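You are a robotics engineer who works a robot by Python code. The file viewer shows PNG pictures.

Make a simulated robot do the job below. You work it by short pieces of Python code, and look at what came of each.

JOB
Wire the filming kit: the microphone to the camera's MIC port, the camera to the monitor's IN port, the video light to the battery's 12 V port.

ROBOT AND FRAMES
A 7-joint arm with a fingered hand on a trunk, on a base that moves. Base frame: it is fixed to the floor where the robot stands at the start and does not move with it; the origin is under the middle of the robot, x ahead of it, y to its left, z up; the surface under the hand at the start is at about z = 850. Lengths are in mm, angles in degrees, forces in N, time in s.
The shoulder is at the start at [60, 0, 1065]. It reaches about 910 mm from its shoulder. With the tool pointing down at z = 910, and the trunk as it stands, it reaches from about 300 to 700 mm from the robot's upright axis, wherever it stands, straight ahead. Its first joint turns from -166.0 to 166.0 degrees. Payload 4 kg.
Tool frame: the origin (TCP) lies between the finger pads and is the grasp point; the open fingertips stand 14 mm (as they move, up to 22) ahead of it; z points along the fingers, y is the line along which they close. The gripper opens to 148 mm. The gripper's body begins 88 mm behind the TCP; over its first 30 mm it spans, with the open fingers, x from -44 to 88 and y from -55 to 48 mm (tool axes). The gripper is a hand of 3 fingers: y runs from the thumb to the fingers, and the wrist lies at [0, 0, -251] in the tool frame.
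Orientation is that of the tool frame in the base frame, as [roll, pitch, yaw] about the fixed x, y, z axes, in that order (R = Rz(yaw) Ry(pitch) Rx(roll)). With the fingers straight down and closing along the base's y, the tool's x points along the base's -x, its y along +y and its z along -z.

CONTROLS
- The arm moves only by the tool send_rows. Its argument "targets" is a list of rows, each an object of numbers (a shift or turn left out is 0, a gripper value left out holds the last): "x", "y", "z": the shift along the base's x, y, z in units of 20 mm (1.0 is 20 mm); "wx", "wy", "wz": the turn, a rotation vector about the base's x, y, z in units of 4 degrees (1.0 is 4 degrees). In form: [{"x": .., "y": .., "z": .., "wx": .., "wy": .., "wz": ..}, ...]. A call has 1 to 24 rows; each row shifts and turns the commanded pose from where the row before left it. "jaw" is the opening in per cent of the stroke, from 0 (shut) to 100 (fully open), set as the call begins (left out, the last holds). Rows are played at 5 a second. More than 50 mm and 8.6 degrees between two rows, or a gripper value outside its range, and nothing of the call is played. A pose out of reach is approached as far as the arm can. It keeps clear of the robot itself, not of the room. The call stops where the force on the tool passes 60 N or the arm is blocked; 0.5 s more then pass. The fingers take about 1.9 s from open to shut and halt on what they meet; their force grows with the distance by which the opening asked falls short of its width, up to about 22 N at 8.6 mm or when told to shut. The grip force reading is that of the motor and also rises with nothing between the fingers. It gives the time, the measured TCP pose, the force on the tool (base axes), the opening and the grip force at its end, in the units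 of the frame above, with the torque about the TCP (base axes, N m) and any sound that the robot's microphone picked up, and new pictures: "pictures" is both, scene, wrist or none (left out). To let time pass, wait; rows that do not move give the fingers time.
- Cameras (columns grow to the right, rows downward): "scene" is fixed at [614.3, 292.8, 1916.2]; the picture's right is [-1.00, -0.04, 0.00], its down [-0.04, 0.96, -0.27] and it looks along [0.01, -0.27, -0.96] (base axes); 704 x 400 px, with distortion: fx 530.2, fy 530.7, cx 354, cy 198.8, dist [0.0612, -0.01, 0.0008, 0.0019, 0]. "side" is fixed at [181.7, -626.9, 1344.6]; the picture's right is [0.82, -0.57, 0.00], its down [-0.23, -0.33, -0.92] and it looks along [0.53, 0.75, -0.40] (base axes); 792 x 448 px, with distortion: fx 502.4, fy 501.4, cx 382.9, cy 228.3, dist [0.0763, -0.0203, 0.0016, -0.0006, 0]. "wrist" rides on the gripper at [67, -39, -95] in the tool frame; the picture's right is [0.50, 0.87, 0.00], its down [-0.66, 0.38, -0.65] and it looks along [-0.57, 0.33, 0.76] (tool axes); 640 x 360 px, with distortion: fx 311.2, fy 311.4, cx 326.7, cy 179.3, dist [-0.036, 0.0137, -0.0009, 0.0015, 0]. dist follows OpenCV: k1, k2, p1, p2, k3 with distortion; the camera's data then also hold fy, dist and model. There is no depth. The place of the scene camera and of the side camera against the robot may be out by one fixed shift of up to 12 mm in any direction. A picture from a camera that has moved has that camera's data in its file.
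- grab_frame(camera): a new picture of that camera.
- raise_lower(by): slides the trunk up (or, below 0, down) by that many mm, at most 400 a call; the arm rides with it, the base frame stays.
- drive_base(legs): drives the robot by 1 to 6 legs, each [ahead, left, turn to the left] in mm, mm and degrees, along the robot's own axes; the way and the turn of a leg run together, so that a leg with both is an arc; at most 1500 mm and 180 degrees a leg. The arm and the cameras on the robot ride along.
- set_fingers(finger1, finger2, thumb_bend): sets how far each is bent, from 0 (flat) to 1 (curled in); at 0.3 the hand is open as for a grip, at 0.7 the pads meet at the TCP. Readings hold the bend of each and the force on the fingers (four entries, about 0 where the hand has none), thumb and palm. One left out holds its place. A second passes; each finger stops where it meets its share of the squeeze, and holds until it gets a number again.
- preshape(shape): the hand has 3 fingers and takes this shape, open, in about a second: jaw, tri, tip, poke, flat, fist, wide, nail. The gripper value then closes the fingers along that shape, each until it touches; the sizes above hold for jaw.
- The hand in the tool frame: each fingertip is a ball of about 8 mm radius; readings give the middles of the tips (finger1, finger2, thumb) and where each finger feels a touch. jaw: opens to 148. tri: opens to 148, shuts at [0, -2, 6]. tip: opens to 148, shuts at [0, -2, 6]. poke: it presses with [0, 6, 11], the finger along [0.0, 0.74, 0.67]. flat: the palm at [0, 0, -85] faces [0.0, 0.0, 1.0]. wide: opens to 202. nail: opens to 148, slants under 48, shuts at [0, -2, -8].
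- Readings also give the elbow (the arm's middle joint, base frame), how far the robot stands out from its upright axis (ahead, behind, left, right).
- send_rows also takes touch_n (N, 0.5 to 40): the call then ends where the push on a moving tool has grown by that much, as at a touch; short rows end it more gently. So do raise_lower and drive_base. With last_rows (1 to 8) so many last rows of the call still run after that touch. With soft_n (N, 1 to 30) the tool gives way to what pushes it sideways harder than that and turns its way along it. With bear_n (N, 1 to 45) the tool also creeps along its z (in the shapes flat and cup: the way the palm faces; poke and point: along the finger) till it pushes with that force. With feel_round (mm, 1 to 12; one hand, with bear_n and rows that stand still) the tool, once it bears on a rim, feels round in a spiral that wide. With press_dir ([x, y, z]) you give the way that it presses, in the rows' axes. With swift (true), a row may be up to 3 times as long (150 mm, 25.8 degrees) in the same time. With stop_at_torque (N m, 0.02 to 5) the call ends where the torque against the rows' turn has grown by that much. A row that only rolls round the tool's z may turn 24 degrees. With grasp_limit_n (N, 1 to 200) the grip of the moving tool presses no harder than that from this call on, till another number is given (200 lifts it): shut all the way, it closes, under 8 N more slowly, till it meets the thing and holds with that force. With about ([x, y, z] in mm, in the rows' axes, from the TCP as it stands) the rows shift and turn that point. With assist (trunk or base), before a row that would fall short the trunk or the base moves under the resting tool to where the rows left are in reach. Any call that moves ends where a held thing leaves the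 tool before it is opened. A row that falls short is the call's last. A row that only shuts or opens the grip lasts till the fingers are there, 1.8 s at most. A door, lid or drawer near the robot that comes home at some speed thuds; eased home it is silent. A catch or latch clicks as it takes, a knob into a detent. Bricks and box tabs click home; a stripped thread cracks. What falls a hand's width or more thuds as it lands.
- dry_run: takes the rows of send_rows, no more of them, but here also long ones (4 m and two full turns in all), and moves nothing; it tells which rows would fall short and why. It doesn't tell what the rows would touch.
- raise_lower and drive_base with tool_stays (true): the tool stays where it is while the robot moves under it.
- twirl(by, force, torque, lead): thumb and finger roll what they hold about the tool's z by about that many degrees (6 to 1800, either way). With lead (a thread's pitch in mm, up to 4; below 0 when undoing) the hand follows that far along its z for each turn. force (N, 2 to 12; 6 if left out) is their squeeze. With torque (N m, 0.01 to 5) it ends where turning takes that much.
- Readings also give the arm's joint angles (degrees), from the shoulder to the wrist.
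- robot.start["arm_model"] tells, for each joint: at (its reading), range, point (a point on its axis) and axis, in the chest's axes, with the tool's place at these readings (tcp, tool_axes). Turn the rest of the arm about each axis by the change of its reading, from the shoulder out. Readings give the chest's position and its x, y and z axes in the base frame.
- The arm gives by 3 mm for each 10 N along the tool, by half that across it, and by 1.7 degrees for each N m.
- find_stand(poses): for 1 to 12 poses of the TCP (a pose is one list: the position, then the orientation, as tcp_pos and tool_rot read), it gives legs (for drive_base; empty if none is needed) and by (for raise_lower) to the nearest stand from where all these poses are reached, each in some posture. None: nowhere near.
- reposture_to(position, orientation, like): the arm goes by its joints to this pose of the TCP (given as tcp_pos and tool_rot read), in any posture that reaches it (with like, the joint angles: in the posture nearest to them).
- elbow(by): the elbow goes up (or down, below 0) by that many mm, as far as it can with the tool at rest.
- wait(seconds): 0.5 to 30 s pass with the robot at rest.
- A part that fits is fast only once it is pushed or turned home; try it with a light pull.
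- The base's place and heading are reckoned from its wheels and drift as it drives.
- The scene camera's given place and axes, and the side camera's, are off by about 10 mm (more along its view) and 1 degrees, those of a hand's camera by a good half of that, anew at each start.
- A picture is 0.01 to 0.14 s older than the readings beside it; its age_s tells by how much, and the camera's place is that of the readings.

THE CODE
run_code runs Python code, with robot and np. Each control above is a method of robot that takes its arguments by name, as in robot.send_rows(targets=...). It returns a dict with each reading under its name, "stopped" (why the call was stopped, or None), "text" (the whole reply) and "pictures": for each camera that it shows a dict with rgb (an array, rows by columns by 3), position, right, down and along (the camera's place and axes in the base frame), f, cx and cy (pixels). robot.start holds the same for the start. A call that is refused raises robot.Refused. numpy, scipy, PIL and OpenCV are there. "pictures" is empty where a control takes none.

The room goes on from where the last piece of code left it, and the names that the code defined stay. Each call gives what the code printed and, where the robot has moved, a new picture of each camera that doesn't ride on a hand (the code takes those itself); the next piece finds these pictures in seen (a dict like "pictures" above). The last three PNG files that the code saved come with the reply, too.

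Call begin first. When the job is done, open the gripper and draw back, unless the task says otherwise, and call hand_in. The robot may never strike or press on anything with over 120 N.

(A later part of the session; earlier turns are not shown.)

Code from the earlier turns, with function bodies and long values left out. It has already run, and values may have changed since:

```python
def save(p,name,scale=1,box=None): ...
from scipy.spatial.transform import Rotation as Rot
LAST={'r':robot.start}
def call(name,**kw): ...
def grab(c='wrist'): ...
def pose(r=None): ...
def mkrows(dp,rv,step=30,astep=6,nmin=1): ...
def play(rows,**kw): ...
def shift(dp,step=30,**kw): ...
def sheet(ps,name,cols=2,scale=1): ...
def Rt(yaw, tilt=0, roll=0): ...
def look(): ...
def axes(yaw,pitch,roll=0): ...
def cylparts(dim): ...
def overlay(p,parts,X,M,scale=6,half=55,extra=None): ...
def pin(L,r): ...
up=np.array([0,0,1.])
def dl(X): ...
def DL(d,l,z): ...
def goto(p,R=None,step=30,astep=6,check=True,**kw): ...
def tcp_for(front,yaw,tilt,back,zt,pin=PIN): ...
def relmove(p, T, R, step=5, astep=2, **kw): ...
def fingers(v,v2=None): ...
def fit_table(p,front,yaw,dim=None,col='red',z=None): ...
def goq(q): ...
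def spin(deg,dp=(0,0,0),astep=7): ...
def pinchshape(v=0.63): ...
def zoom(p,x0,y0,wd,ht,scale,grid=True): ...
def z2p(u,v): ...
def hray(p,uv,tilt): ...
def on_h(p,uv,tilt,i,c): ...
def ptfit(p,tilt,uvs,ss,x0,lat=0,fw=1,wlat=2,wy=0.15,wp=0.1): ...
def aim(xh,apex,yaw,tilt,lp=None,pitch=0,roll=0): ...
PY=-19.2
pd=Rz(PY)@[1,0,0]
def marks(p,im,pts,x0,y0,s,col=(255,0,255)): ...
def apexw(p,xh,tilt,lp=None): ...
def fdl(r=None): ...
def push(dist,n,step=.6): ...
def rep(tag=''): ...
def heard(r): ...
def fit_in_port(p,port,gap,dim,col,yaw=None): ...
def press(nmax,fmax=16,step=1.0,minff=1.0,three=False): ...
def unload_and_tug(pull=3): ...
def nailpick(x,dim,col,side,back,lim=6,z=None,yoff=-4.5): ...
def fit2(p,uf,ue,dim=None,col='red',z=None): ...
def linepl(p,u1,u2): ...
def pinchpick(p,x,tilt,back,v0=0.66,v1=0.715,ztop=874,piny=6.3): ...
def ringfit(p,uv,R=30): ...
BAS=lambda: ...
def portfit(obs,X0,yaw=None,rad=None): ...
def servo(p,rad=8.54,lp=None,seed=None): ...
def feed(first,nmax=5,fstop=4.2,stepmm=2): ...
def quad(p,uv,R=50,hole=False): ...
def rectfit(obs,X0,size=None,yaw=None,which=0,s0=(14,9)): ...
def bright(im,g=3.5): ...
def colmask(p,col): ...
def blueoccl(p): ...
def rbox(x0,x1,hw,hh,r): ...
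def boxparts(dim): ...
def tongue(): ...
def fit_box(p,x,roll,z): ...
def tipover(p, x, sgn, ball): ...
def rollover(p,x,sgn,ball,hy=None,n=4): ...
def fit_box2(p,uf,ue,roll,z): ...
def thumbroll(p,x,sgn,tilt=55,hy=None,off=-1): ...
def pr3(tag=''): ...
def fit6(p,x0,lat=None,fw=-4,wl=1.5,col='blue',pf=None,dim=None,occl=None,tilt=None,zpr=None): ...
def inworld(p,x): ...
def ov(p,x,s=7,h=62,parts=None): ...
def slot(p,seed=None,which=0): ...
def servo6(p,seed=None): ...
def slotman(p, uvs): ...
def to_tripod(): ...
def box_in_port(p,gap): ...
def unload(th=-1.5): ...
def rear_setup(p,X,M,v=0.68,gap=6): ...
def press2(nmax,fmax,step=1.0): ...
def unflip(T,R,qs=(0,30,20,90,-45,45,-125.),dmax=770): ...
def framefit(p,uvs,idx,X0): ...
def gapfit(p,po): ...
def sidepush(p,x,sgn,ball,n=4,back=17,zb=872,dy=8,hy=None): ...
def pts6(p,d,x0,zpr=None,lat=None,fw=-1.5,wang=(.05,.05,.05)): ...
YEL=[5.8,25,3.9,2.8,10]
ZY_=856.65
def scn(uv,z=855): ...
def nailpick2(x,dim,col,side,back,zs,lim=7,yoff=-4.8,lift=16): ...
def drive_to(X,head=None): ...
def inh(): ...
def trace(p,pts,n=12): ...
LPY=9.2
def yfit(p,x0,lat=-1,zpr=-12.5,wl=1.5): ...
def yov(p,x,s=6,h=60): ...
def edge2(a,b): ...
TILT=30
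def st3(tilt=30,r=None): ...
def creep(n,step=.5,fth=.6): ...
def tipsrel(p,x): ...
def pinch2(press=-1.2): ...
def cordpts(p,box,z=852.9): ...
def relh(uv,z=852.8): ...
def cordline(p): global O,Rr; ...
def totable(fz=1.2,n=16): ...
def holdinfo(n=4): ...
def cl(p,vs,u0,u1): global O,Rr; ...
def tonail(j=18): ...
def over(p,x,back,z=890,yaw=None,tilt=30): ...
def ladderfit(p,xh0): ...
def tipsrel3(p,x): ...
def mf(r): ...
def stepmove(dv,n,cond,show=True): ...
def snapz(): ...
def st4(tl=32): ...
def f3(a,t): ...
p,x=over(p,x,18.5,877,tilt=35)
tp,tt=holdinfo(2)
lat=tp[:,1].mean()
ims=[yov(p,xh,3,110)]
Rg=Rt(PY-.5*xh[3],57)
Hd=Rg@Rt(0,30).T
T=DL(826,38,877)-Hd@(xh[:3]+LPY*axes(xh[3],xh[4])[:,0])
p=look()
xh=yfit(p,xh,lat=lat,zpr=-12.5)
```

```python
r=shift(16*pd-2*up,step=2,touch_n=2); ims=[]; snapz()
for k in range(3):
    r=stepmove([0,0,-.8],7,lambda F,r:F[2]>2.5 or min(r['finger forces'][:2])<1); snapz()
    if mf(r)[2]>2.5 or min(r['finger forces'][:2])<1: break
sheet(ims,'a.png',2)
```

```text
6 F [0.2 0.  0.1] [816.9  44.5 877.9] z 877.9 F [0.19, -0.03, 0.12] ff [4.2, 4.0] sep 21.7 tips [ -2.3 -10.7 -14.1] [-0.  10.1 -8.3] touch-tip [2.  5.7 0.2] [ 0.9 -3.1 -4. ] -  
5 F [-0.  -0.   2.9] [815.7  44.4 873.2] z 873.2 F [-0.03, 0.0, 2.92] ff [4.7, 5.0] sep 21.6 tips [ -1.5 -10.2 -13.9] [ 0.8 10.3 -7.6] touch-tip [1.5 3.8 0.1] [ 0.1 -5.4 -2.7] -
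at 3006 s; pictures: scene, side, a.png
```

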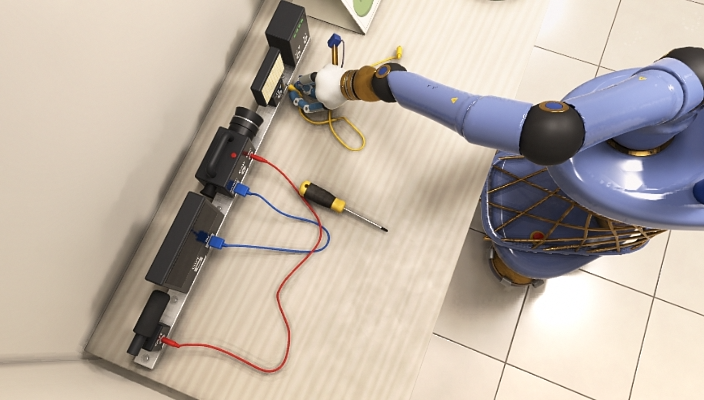

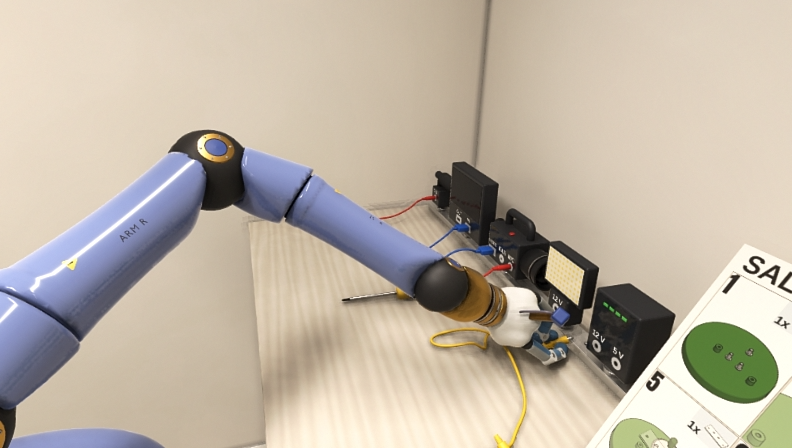

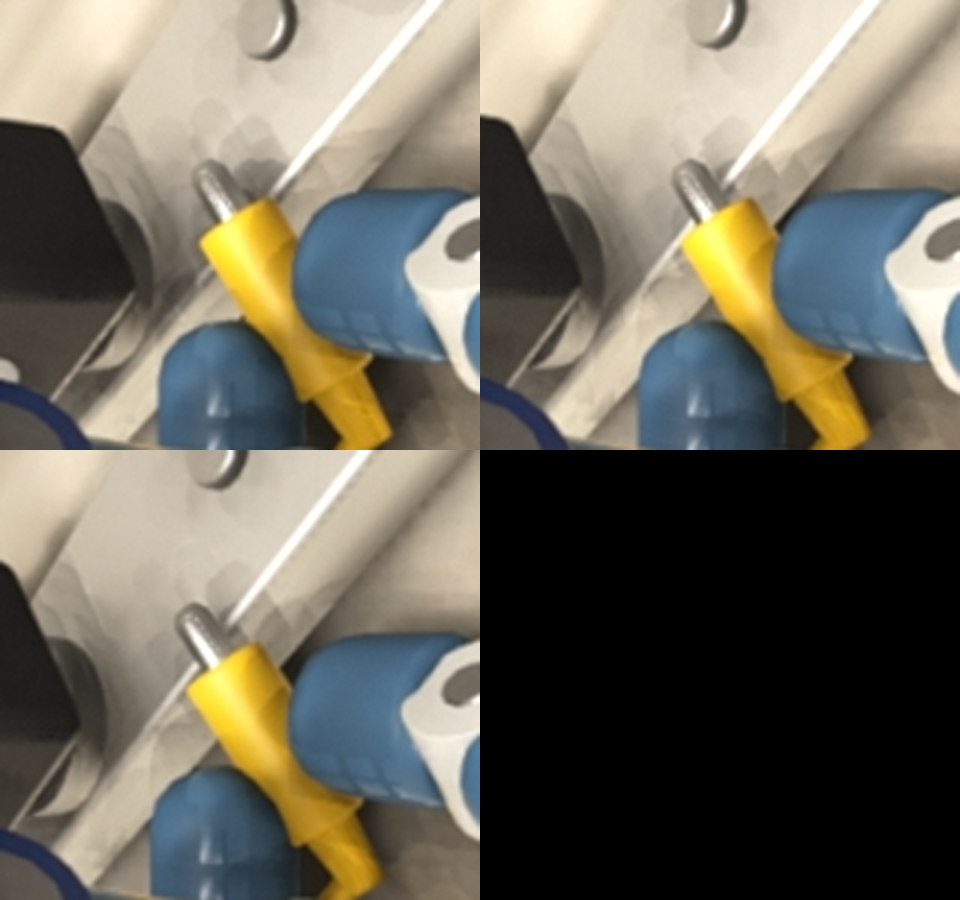

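```python
ims=[]
r=stepmove(0.7*pd,5,lambda F,r:F[0]<-1.8); snapz()
r=fingers(0.675); st3(57); snapz()
r=fingers(0.664); st3(57); snapz()
r=call('wait',seconds=.7); st3(57); snapz(); sheet(ims,'a.png',2)
p=look(); x=ladderfit(p,np.array([12,-2,-11,-8,-5,0.])); print(x,dl(x[:3]),tipsrel3(p,x))
```

```text
2 F [-2.7  0.   2.4] [817.4  44.3 874.4] z 874.4 F [-2.56, 0.91, 2.36] ff [5.3, 5.5] sep 22.2 tips [ -1.5 -10.2 -13.9] [ 0.9 10.5 -6.3] touch-tip [ 2.3  3.7 -0.2] [ 0.5 -5.1 -3.9] -  
z 872.7 F [-0.53, 0.2, 1.1] ff [1.4, 1.5] sep 25.9 tips [ -1.4 -13.  -14. ] [ 1.8 12.  -8.2] touch-tip [1.4 6.9 1.7] [-0.3 -6.9 -2.8] -  
z 872.4 F [-0.07, -0.09, -0.03] ff [0.1, 0.1] sep 27.3 tips [  1.  -13.   -8.8] [  1.   14.3 -10.3]  
z 872.4 F [-0.16, -0.16, 0.3] ff [0.0, 0.1] sep 27.2 tips [  1.  -13.   -8.8] [ 1.5 14.2 -8.7]  
[ 791.7 -236.6  862.3   -5.9   16.1] [825.3  41.2 862.3] [[-5.3 -9.4  3.5]
 [-1.7 17.6  2.4]]
at 3012 s; pictures: scene, side, a.png
```

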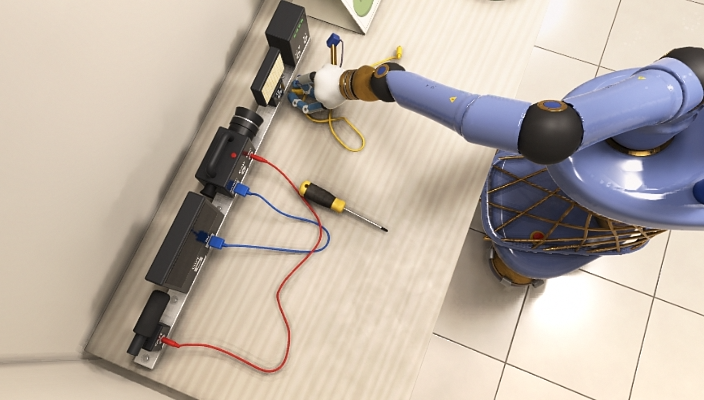

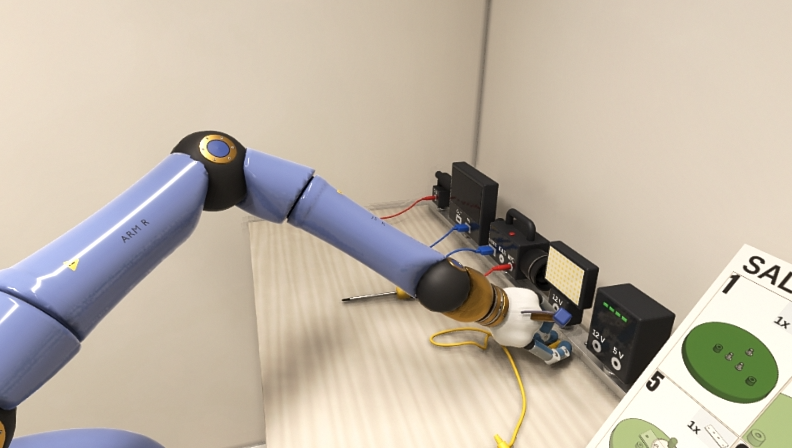

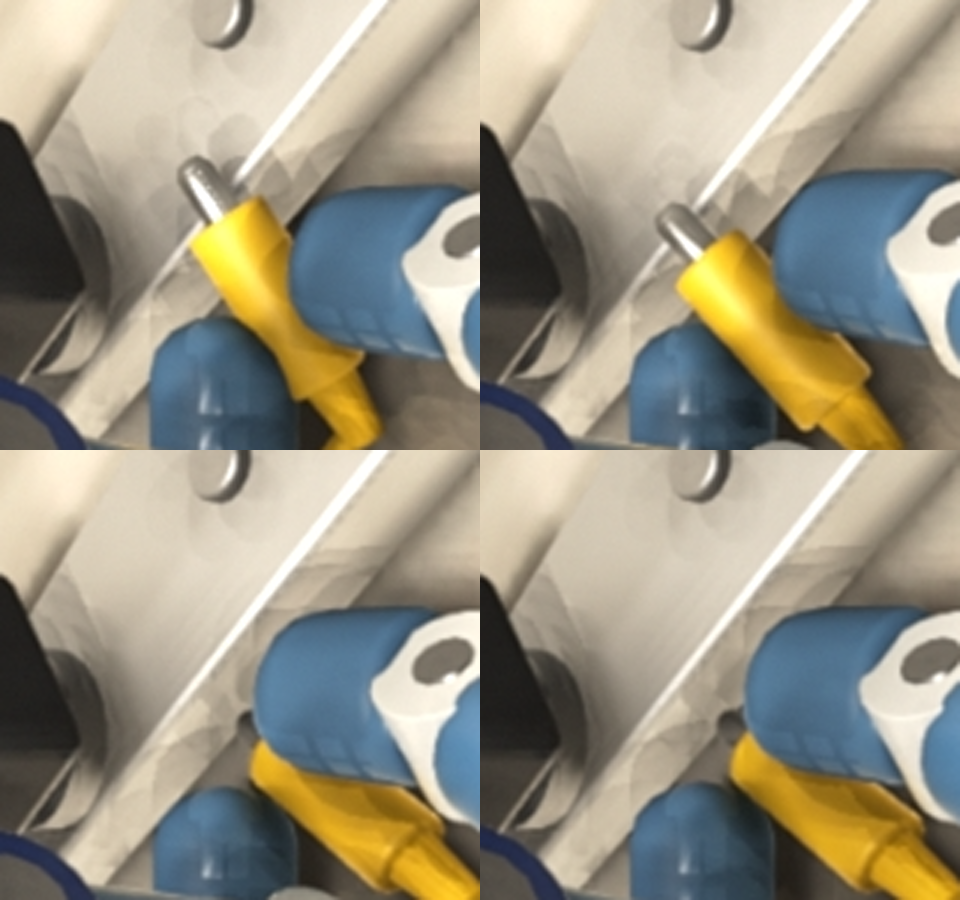

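```python
p=look(); save(p,'a.png',2); save(grab('scene'),'b.png',2); save(grab('side'),'c.png',2); st3(57); print(dl(pose()[0]))
```

```text
z 872.4 F [-0.16, -0.16, 0.3] ff [0.0, 0.1] sep 27.2 tips [  1.  -13.   -8.8] [ 1.5 14.2 -8.7]  
[819.   44.2 872.4]
at 3012 s; pictures: a.png, b.png, c.png
```

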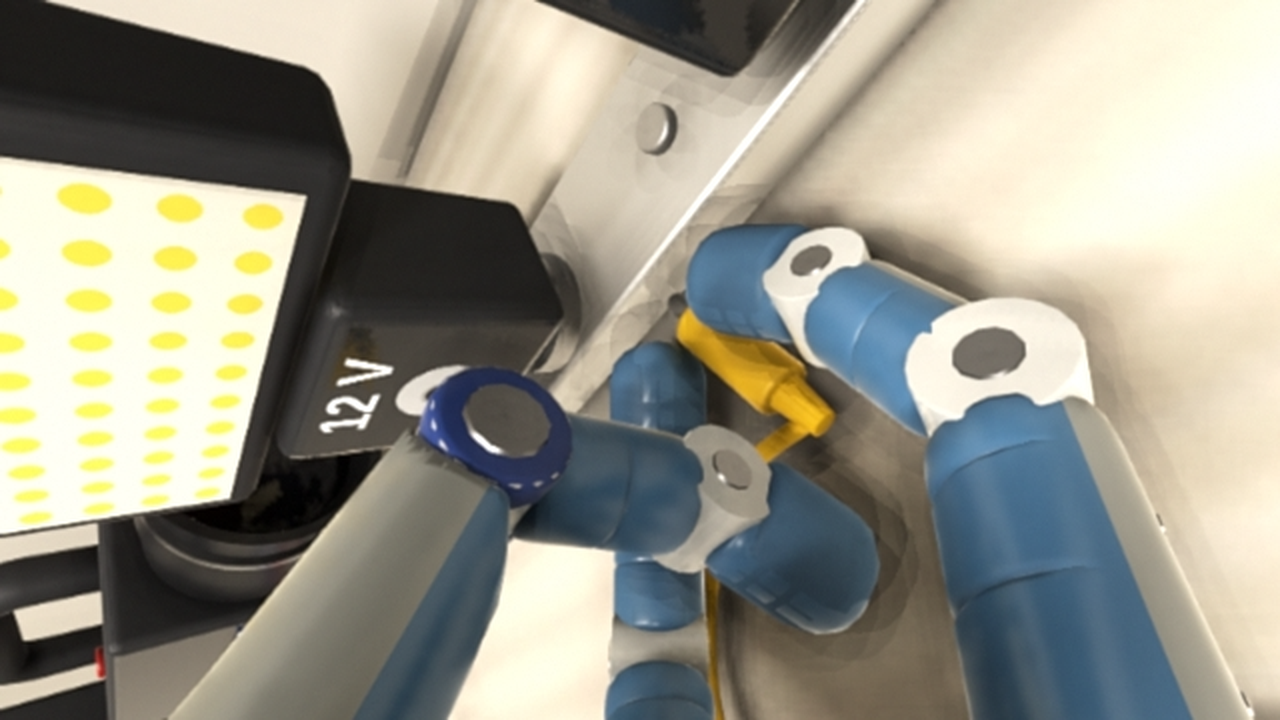

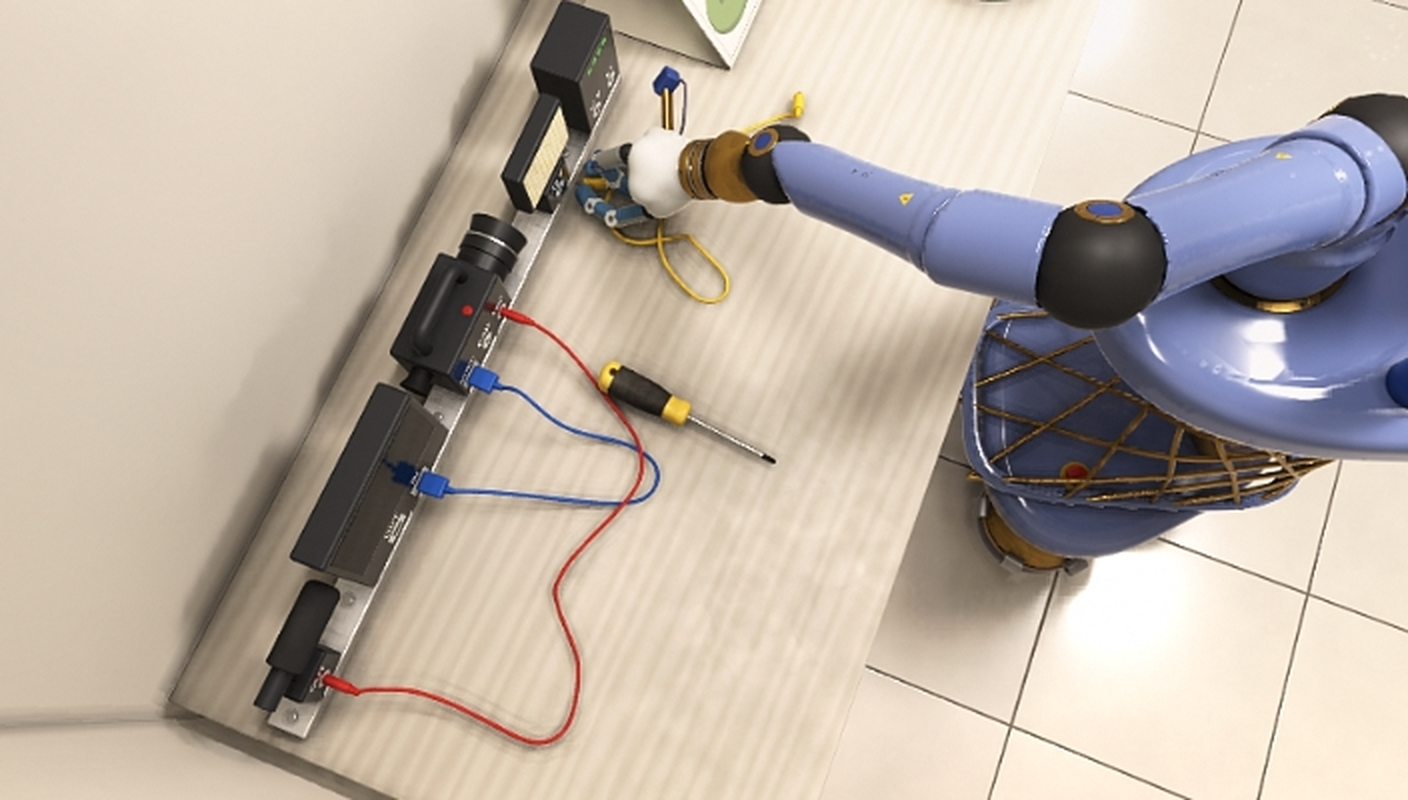

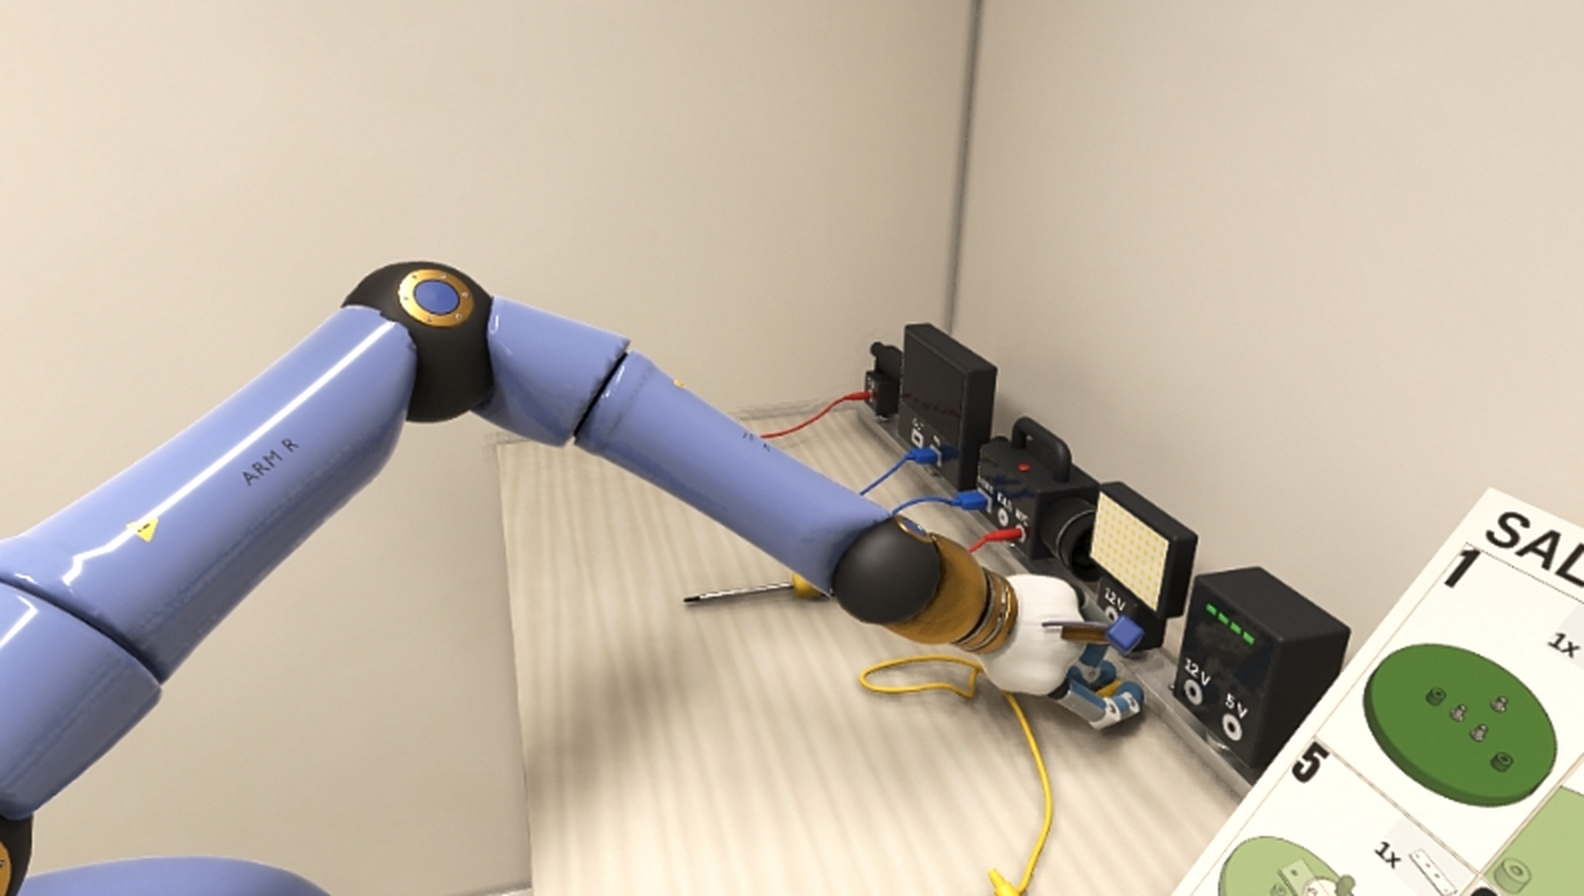

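```python
p=look(); x=fit_table(p,DL(825,41,ZY_),PY+13,YEL,'yellow',ZY_); print(x,dl(x[:3]),x[3]-PY); print(tipsrel(p,x)); print(dl(p['tcpc']))
save(overlay(p,cylparts(YEL)+pin(LPY,2.75),x[:3],axes(*x[3:5]),6,70),'a.png')
print(xh)
print(LAST['r']['text'])
```

```text
[ 793.1 -233.3  856.7    3.4   -0.1] [825.5  44.8 856.7] 22.61179879330263
(array([[ -9.1, -11.4,   7.4],
       [ -1. ,  14.5,   7.4]]), array([[ 784.7, -245.3,  864.2],
       [ 791.2, -218.9,  864.1],
       [ 738.7, -221.3,  870.9]]))
[819.   43.5 872.9]
[  9.7  -4.1 -16.9  -9.1 -18.2   0. ]
time: 3012.0
tcp_pos: [786.8, -231.7, 872.4]
tool_rot: [-122.6, -0.2, -102.8]
ft_force: [0.8, 0.2, -0.8]
mean force: [-0.16, -0.16, 0.3]
ft_torque: [0.01, 0.01, 0.01]
width: 37.0
grip_force: 0.0
shape: fingers
bend: [0.66, 0.66, 1.0]
finger forces: [0.0, 0.1, 0.0, 0.0, 0.0, 0.1]
fingertips: [[13.0, 6.8, 5.6], [-14.2, 6.5, 6.0], [-0.1, 28.2, -40.3]]
joint angles: [-35.2, 66.3, -55.4, 91.3, -36.1, -22.7, -95.9]
elbow: [343.4, -25.4, 1164.8]
trunk travel left (down, up): [-484.0, 106.0]
robot x, y, heading: [9.5, -192.3, 0.8]
stands out: [796.0, 323.0, 326.0, 328.0]
chest position: [8.1, -190.6, 1049.8]
chest axes: [[0.9999, 0.015, -0.0001], [-0.015, 0.9999, -0.0001], [0.0001, 0.0001, 1.0]]
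at 3012 s; pictures: a.png
```

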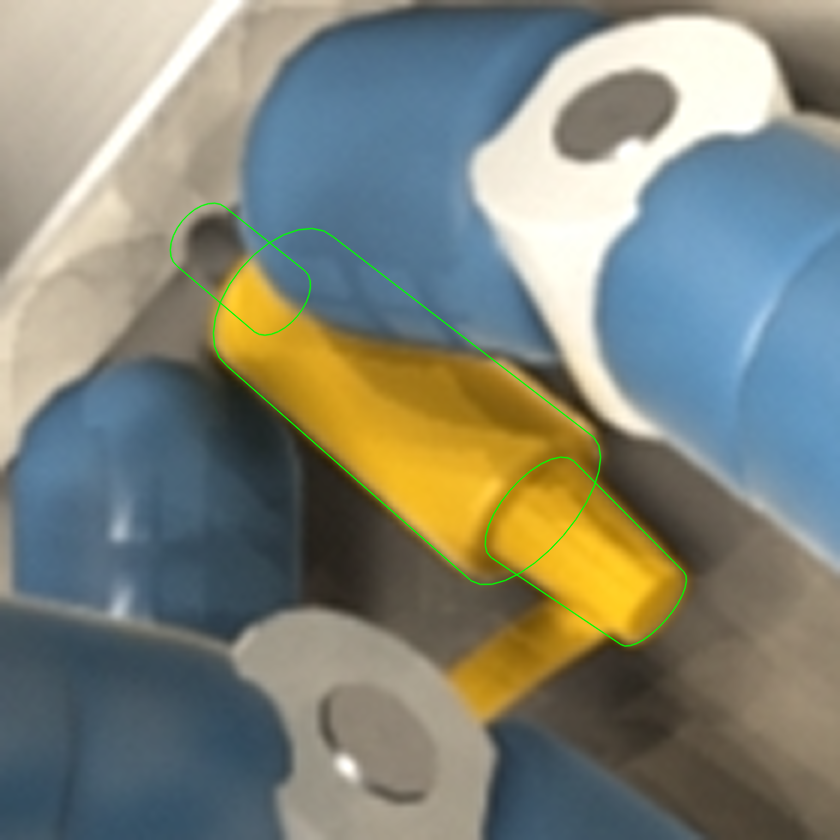

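```python
r=shift(np.array([0,0,9.])-6*pd,step=3); r=call('wait',seconds=.5); p=look(); x=fit_table(p,x,x[3],YEL,'yellow',ZY_); print(x,dl(x[:3]))
G=np.array(x[:3])-16*axes(x[3],0)[:,0]
T,R=tcp_for(G,x[3],41,0,879,np.array([0,7.0,5.7])); print(dl(T))
r=play(mkrows(T-p['tcpc'],Rot.from_matrix(R@p['Rc'].T).as_rotvec(degrees=True),3,2),touch_n=3); r=call('wait',seconds=.5); st3(41)
p=look(); x=fit_table(p,x,x[3],YEL,'yellow',ZY_); print(x,dl(x[:3])); print(tipsrel(p,x)); save(p,'a.png',2)
```

```text
[ 795.  -234.4  856.7    0.3    0.5] [827.7  44.4 856.7]
[814.1  39.5 879. ]
z 878.2 F [0.3, 0.05, 0.28] ff [0.0, 0.0] sep 27.2 tips [ -1.5 -13.   -8.7] [-1.  14.2 -8.8]  
[ 793.9 -233.3  856.7    2.8   -0.5] [826.3  45.1 856.7]
(array([[-16.3, -13.2,  13.7],
       [-14.7,  13.9,  13.7]]), array([[ 778.3, -247.3,  870.4],
       [ 778.6, -220.1,  870.4],
       [ 733. , -234.8,  891.1]]))
at 3017 s; pictures: scene, side, a.png
```

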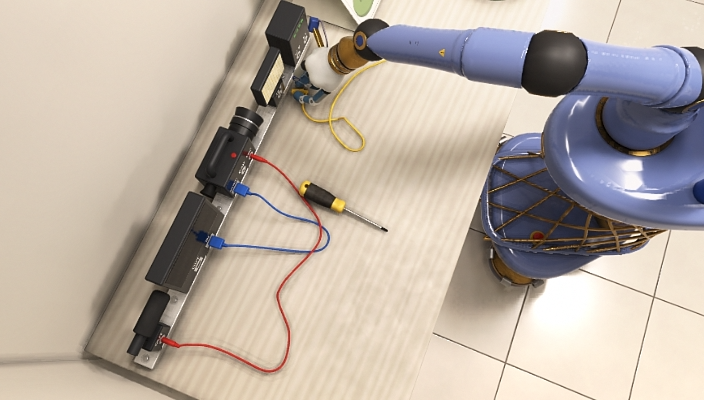

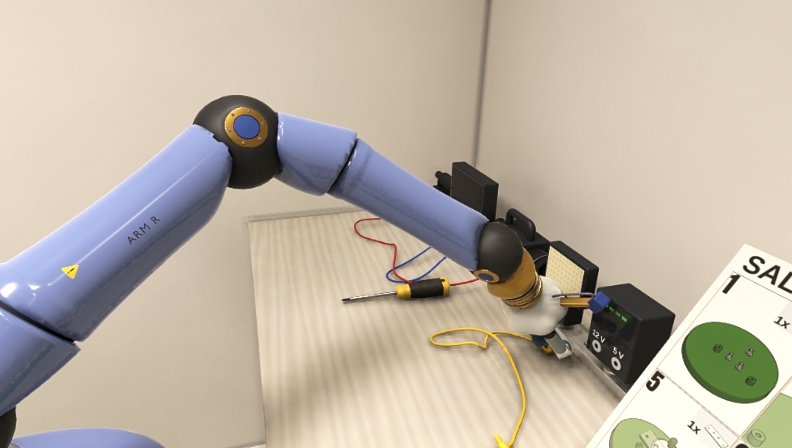

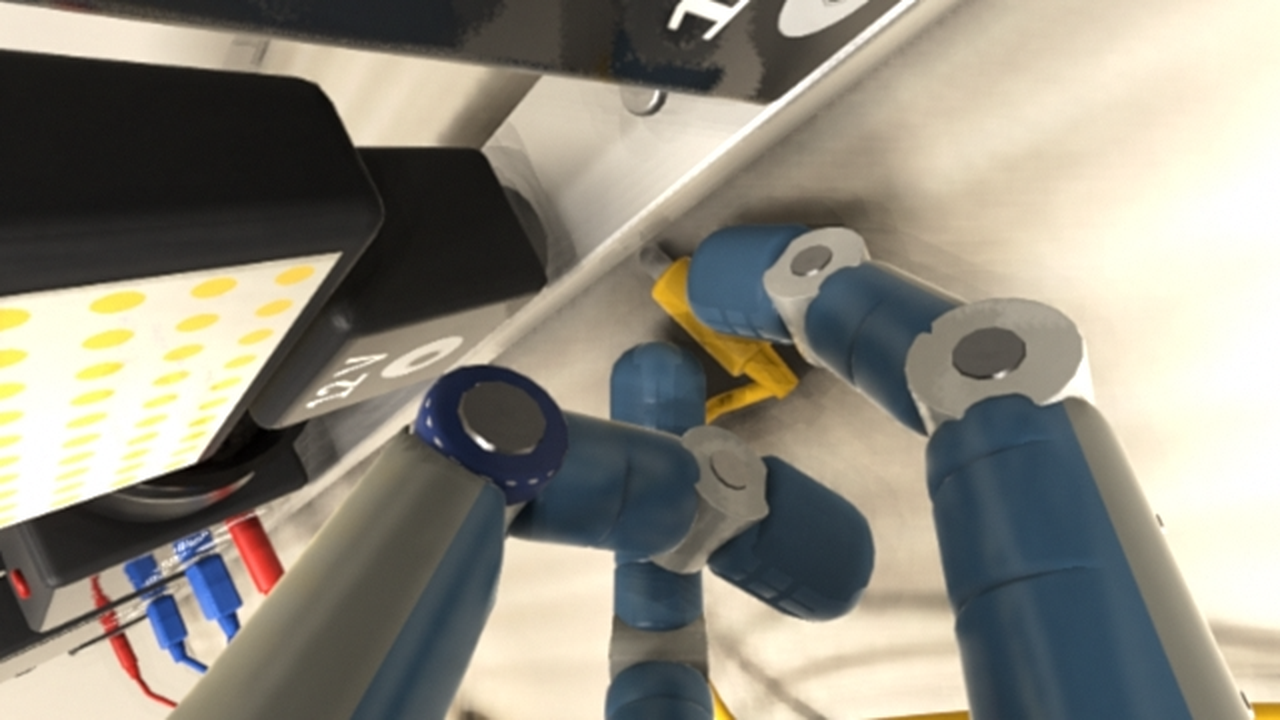

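```python
r=shift([0,0,-7.5],step=1.5); r=totable(.5); p=look(); x=fit_table(p,x,x[3],YEL,'yellow',ZY_); print(x,dl(x[:3])); print(tipsrel(p,x)[0])
ims=[]; snapz()
r=fingers(0.674); st3(41); r=fingers(0.680); st3(41); snapz(); sheet(ims,'a.png')
```

```text
z 868.0 F [-0.09, 0.11, 0.54] ff [0.6, 0.5] sep 27.3 tips [ -4.  -14.1  -8.5] [-4.  13.2 -9.6] touch-tip [  1.3   3.5 -10.1] [ 2.2 -3.8 -8.3] -  
[ 793.5 -234.5  856.7    3.4   -0.6] [826.3  43.8 856.7]
[[-16.  -12.8   2.8]
 [-14.3  14.5   2. ]]
z 868.2 F [0.19, 0.17, 0.65] ff [2.3, 1.9] sep 24.2 tips [ -4.1 -12.7 -10.2] [ -4.6  11.5 -10.7] touch-tip [-0.   4.5 -3.2] [ 1.2 -6.3 -2. ] -  
z 870.7 F [0.22, 0.18, 1.74] ff [1.3, 1.9] sep 24.4 tips [ -1.3 -12.2  -9.9] [-2.3 12.2 -9.6] touch-tip [ 0.5  6.2 -3.3] [-0.7 -5.7 -3.2] -
at 3026 s; pictures: scene, side, a.png
```

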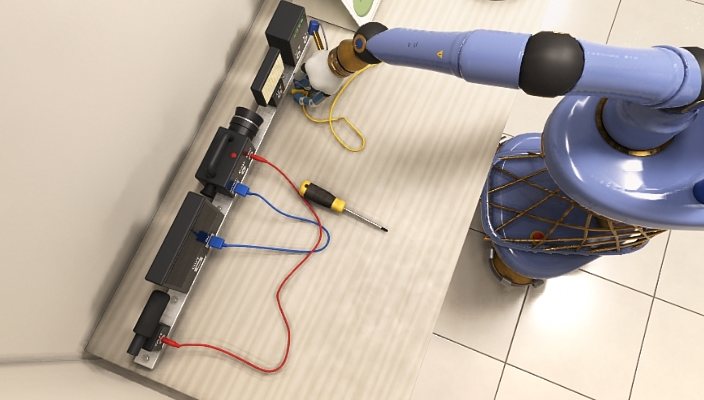

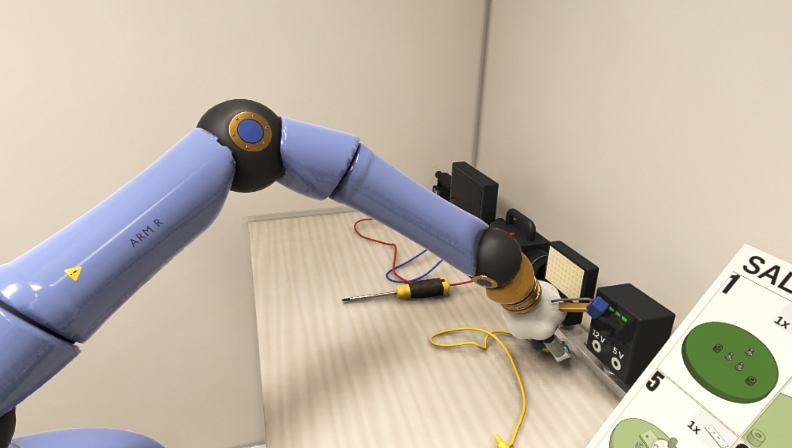

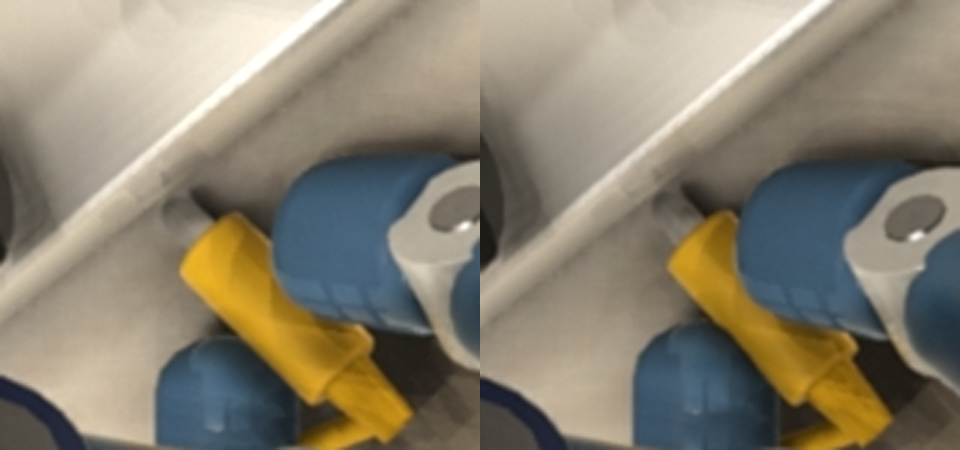

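```python
r=call('wait',seconds=1); st3(41)
r=call('send_rows',targets=mkrows([0,0,-.8],[0,0,0],.4)+[{}]*3); st3(41)
r=call('send_rows',targets=mkrows([0,0,-.6],[0,0,0],.4)+[{}]*3); st3(41)
ims=[]; snapz()
r=shift([0,0,7],step=1); r=call('wait',seconds=.7); st3(41); snapz(); sheet(ims,'a.png')
```

```text
z 869.3 F [-0.08, 0.09, 2.22] ff [2.9, 4.0] sep 19.7 tips [-2.2 -7.7 -8.1] [ 0.1 11.9 -8.2] touch-tip [ 0.5  4.7 -3.8] [ 0.  -4.9 -2.3] -  
z 869.3 F [1.29, -0.14, 6.86] ff [3.1, 4.5] sep 18.7 tips [-2.8 -7.8 -8.7] [-0.7 10.7 -7.5] touch-tip [ 1.   4.6 -3.5] [-0.7 -3.6 -3.8] -  
z 869.3 F [1.36, 0.04, 6.63] ff [3.0, 4.5] sep 18.7 tips [-2.8 -7.8 -8.7] [-0.7 10.7 -7.5] touch-tip [ 2.   5.3 -3.7] [-0.7 -3.5 -3.6] -  
STOPPED stopped in row 7: the held thing left the tool; the commanded pose is now the measured one
z 873.3 F [-0.1, -0.04, -0.02] ff [0.0, 0.1] sep 21.1 tips [  0.2 -11.3  -8.7] [ 0.2  9.8 -7.9]
at 3033 s; pictures: scene, side, a.png
```

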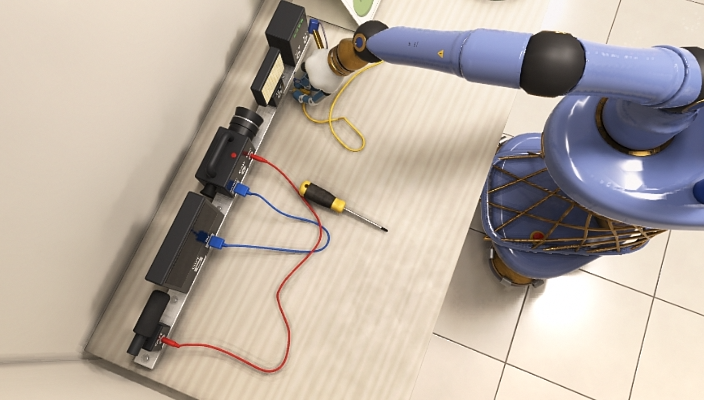

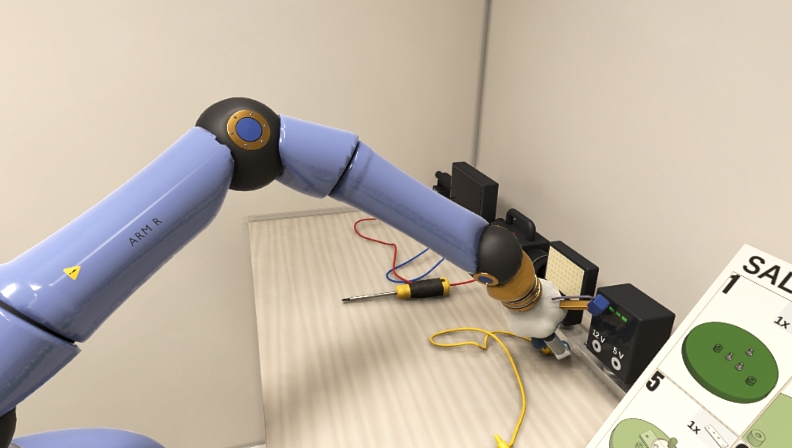

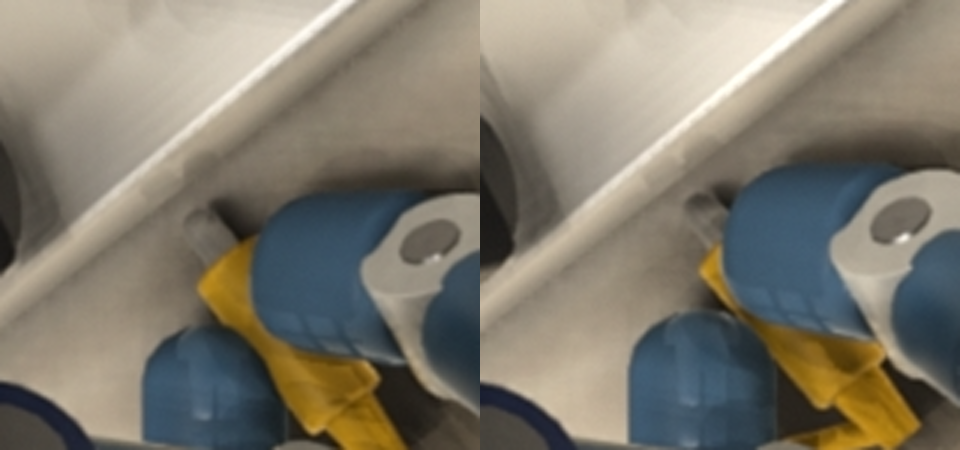

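```python
r=fingers(0.662); r=call('wait',seconds=.5); st3(41); p=look(); x=fit_table(p,x,x[3],YEL,'yellow',ZY_); print(x,dl(x[:3])); print(tipsrel(p,x)[0]); print(dl(p['tcpc']))
save(overlay(p,cylparts(YEL)+pin(LPY,2.75),x[:3],axes(*x[3:5]),6,70),'a.png')
print(robot.start['arm_model'].keys() if isinstance(robot.start['arm_model'],dict) else '')
```

```text
z 873.2 F [-0.09, -0.14, -0.32] ff [0.0, 0.0] sep 25.8 tips [ -2.4 -13.1  -9.7] [-1.3 12.7 -8.6]  
[ 790.  -236.7  856.7   -2.    -0.8] [823.7  40.6 856.7]
[[-12.2 -10.7   7.7]
 [-12.1  15.1   9. ]]
[813.2  39.8 874.2]
dict_keys(['at', 'range', 'point', 'axis', 'slides', 'tcp', 'tool_axes'])
at 3034 s; pictures: scene, side, a.png
```

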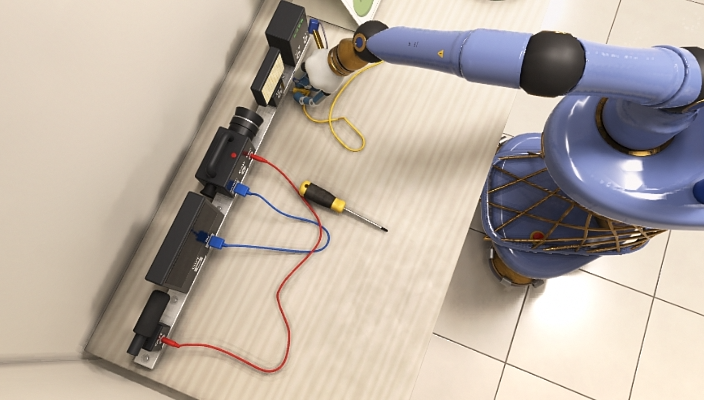

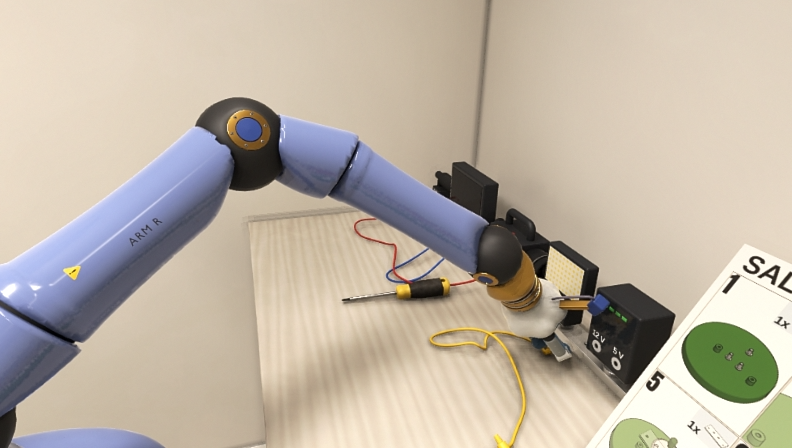

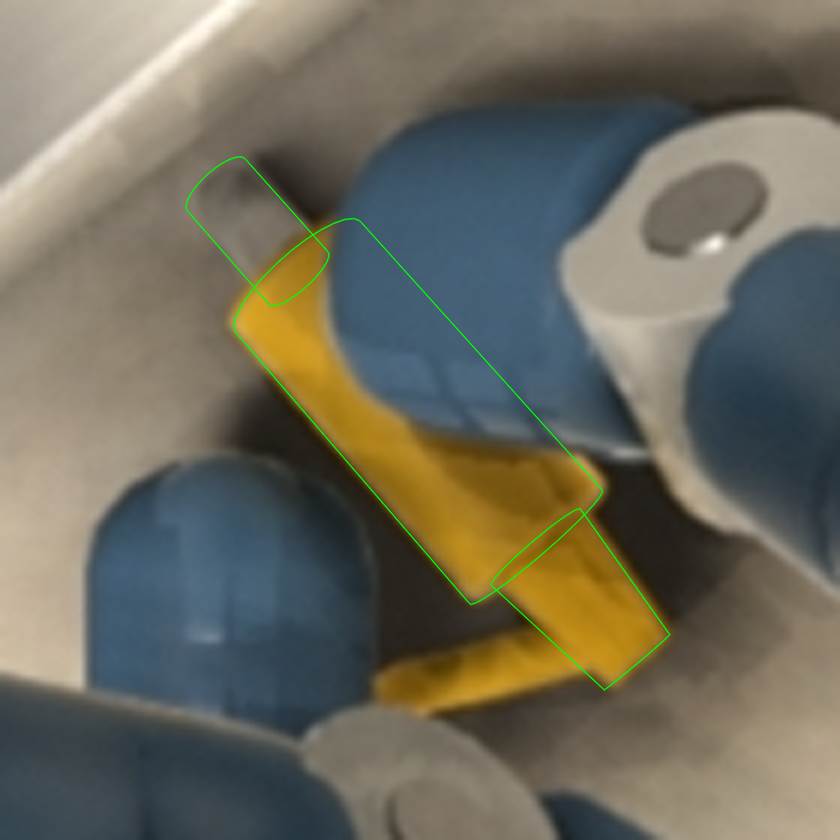

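```python
r=fingers(0.655); r=fingers(0.660); st3(41); p=look(); t,_=tipsrel(p,x); print(t)
m=t.mean(0); r=shift(axes(x[3],0)@np.array([-15-m[0],-m[1],-3.5]),step=1.5); r=totable(.5)
p=look(); x=fit_table(p,x,x[3],YEL,'yellow',ZY_); print(x,dl(x[:3])); print(tipsrel(p,x)[0])
ims=[]; snapz(); r=fingers(0.673); st3(41); snapz()
r=call('send_rows',targets=mkrows([0,0,1.5],[0,0,0],1)+mkrows(-8*pd+[0,0,1],[0,0,0],2)); st3(41); snapz(); sheet(ims,'a.png',3)
```

```text
z 873.2 F [-0.06, -0.01, 0.11] ff [0.0, 0.0] sep 26.0 tips [ -1.7 -13.1 -10.4] [-1.5 12.8 -8.8]  
[[-11.5 -10.7   7. ]
 [-12.3  15.2   8.8]]
z 868.7 F [-0.28, -0.05, 2.16] ff [2.1, 1.2] sep 24.4 tips [ -2.6 -12.8 -10.4] [-4.  11.6 -9.8] touch-tip [ 0.5  3.8 -8.4] [ 1.2 -2.7 -8.1] -  
[ 791.  -237.7  856.7   -1.3   -0.8] [824.9  40.  856.7]
[[-13.9 -11.4   1.4]
 [-16.2  12.9   1.7]]
z 868.2 F [0.0, 0.29, 1.49] ff [3.2, 2.3] sep 24.5 tips [ -2.7 -12.1  -9.7] [-3.9 12.4 -9.1] touch-tip [ 1.3  6.3 -4.6] [ 1.2 -6.1 -2.8] -  
z 871.9 F [0.2, -0.6, 3.6] ff [1.8, 1.8] sep 23.3 tips [-4.  -9.8 -9.3] [ -5.8  13.3 -11.3] touch-tip [-0.2  6.2 -4.3] [ 1.9 -4.9 -5.6] -
at 3044 s; pictures: scene, side, a.png
```

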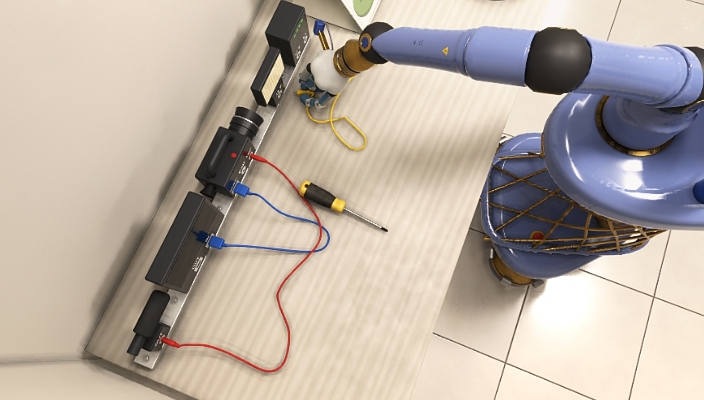

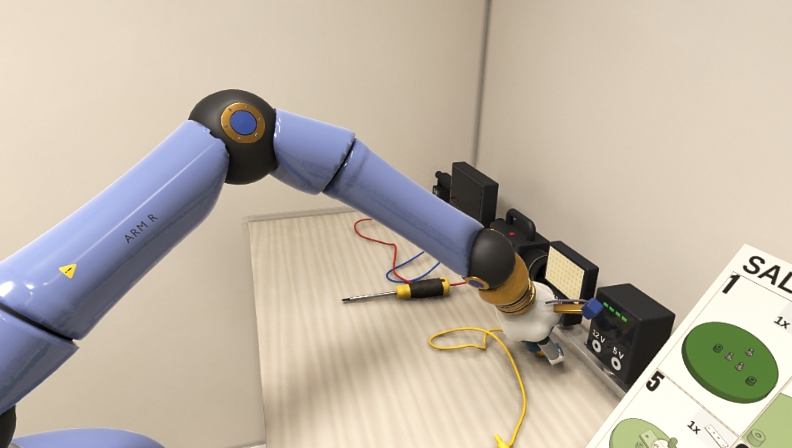

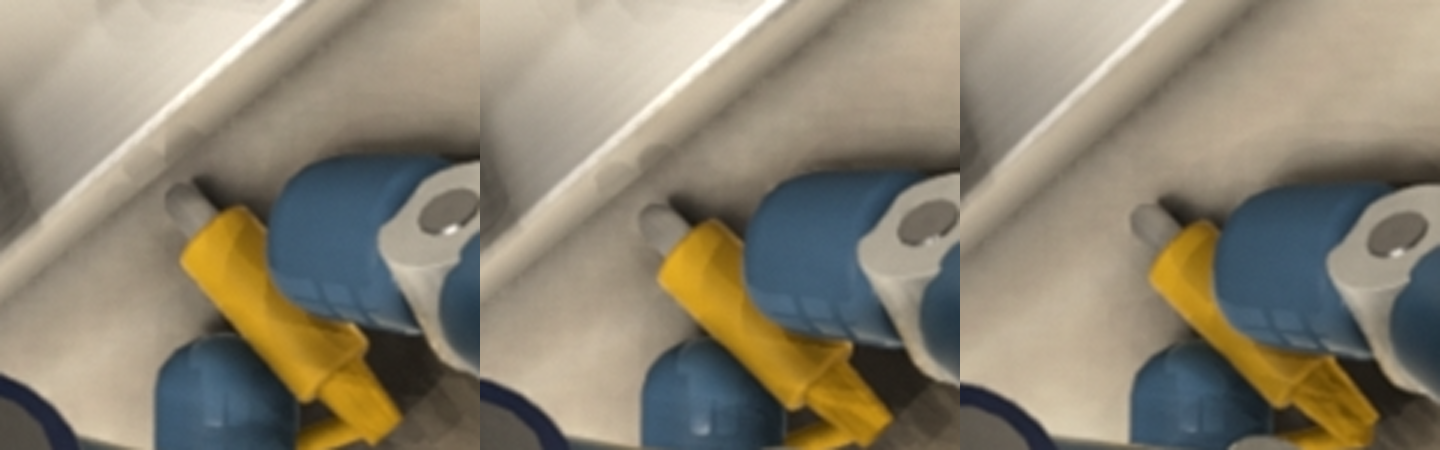

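```python
ims=[]
r=call('send_rows',targets=mkrows(-4*pd+[0,0,2],[0,0,0],1.5)+[{}]*2); st3(41); snapz()
if not r['stopped']:
    r=call('send_rows',targets=mkrows(-12*pd+[0,0,1],[0,0,0],2.5)+[{}]*2); st3(41); snapz()
sheet(ims,'a.png',2)
```

```text
z 871.7 F [-0.8, 0.6, -1.1] ff [0.3, 0.1] sep 21.6 tips [  1.8 -10.7  -6.1] [ 1.6 10.8 -8.1] touch-tip [-0.5  4.7 -5.5] - - stopped in row 2: the held thing left th
at 3045 s; pictures: scene, side, a.png
```

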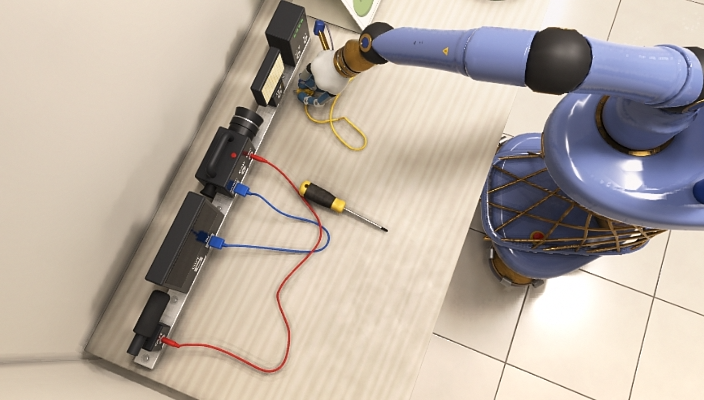

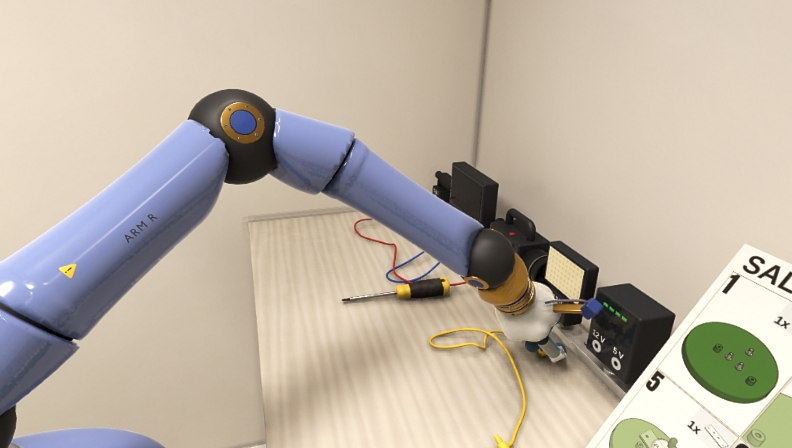

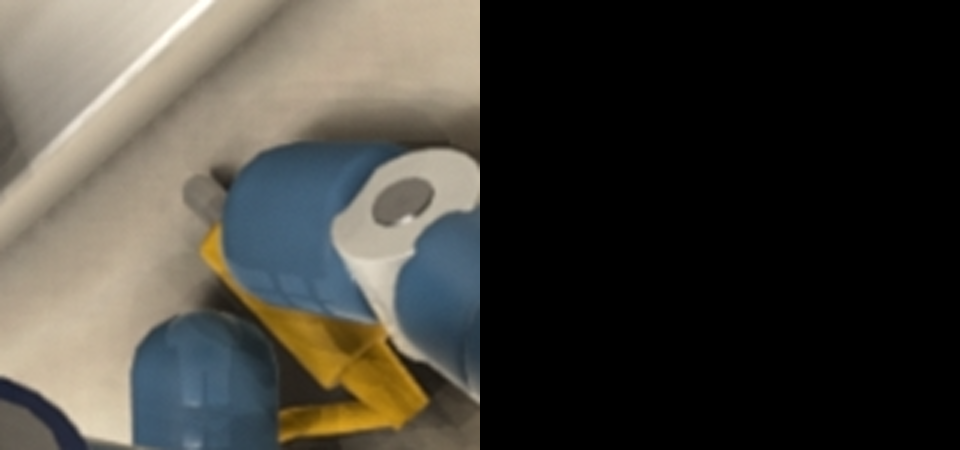

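```python
r=fingers(0.655); r=shift([0,0,15],step=5); r=goto(DL(745,30,935),Rt(PY,33),step=12,astep=3); r=call('wait',seconds=.5)
p=look(); save(p,'a.png',2); save(zoom(grab('scene'),260,10,180,180,5),'b.png')
```

```text
at 3049 s; pictures: scene, side, a.png, b.png
```

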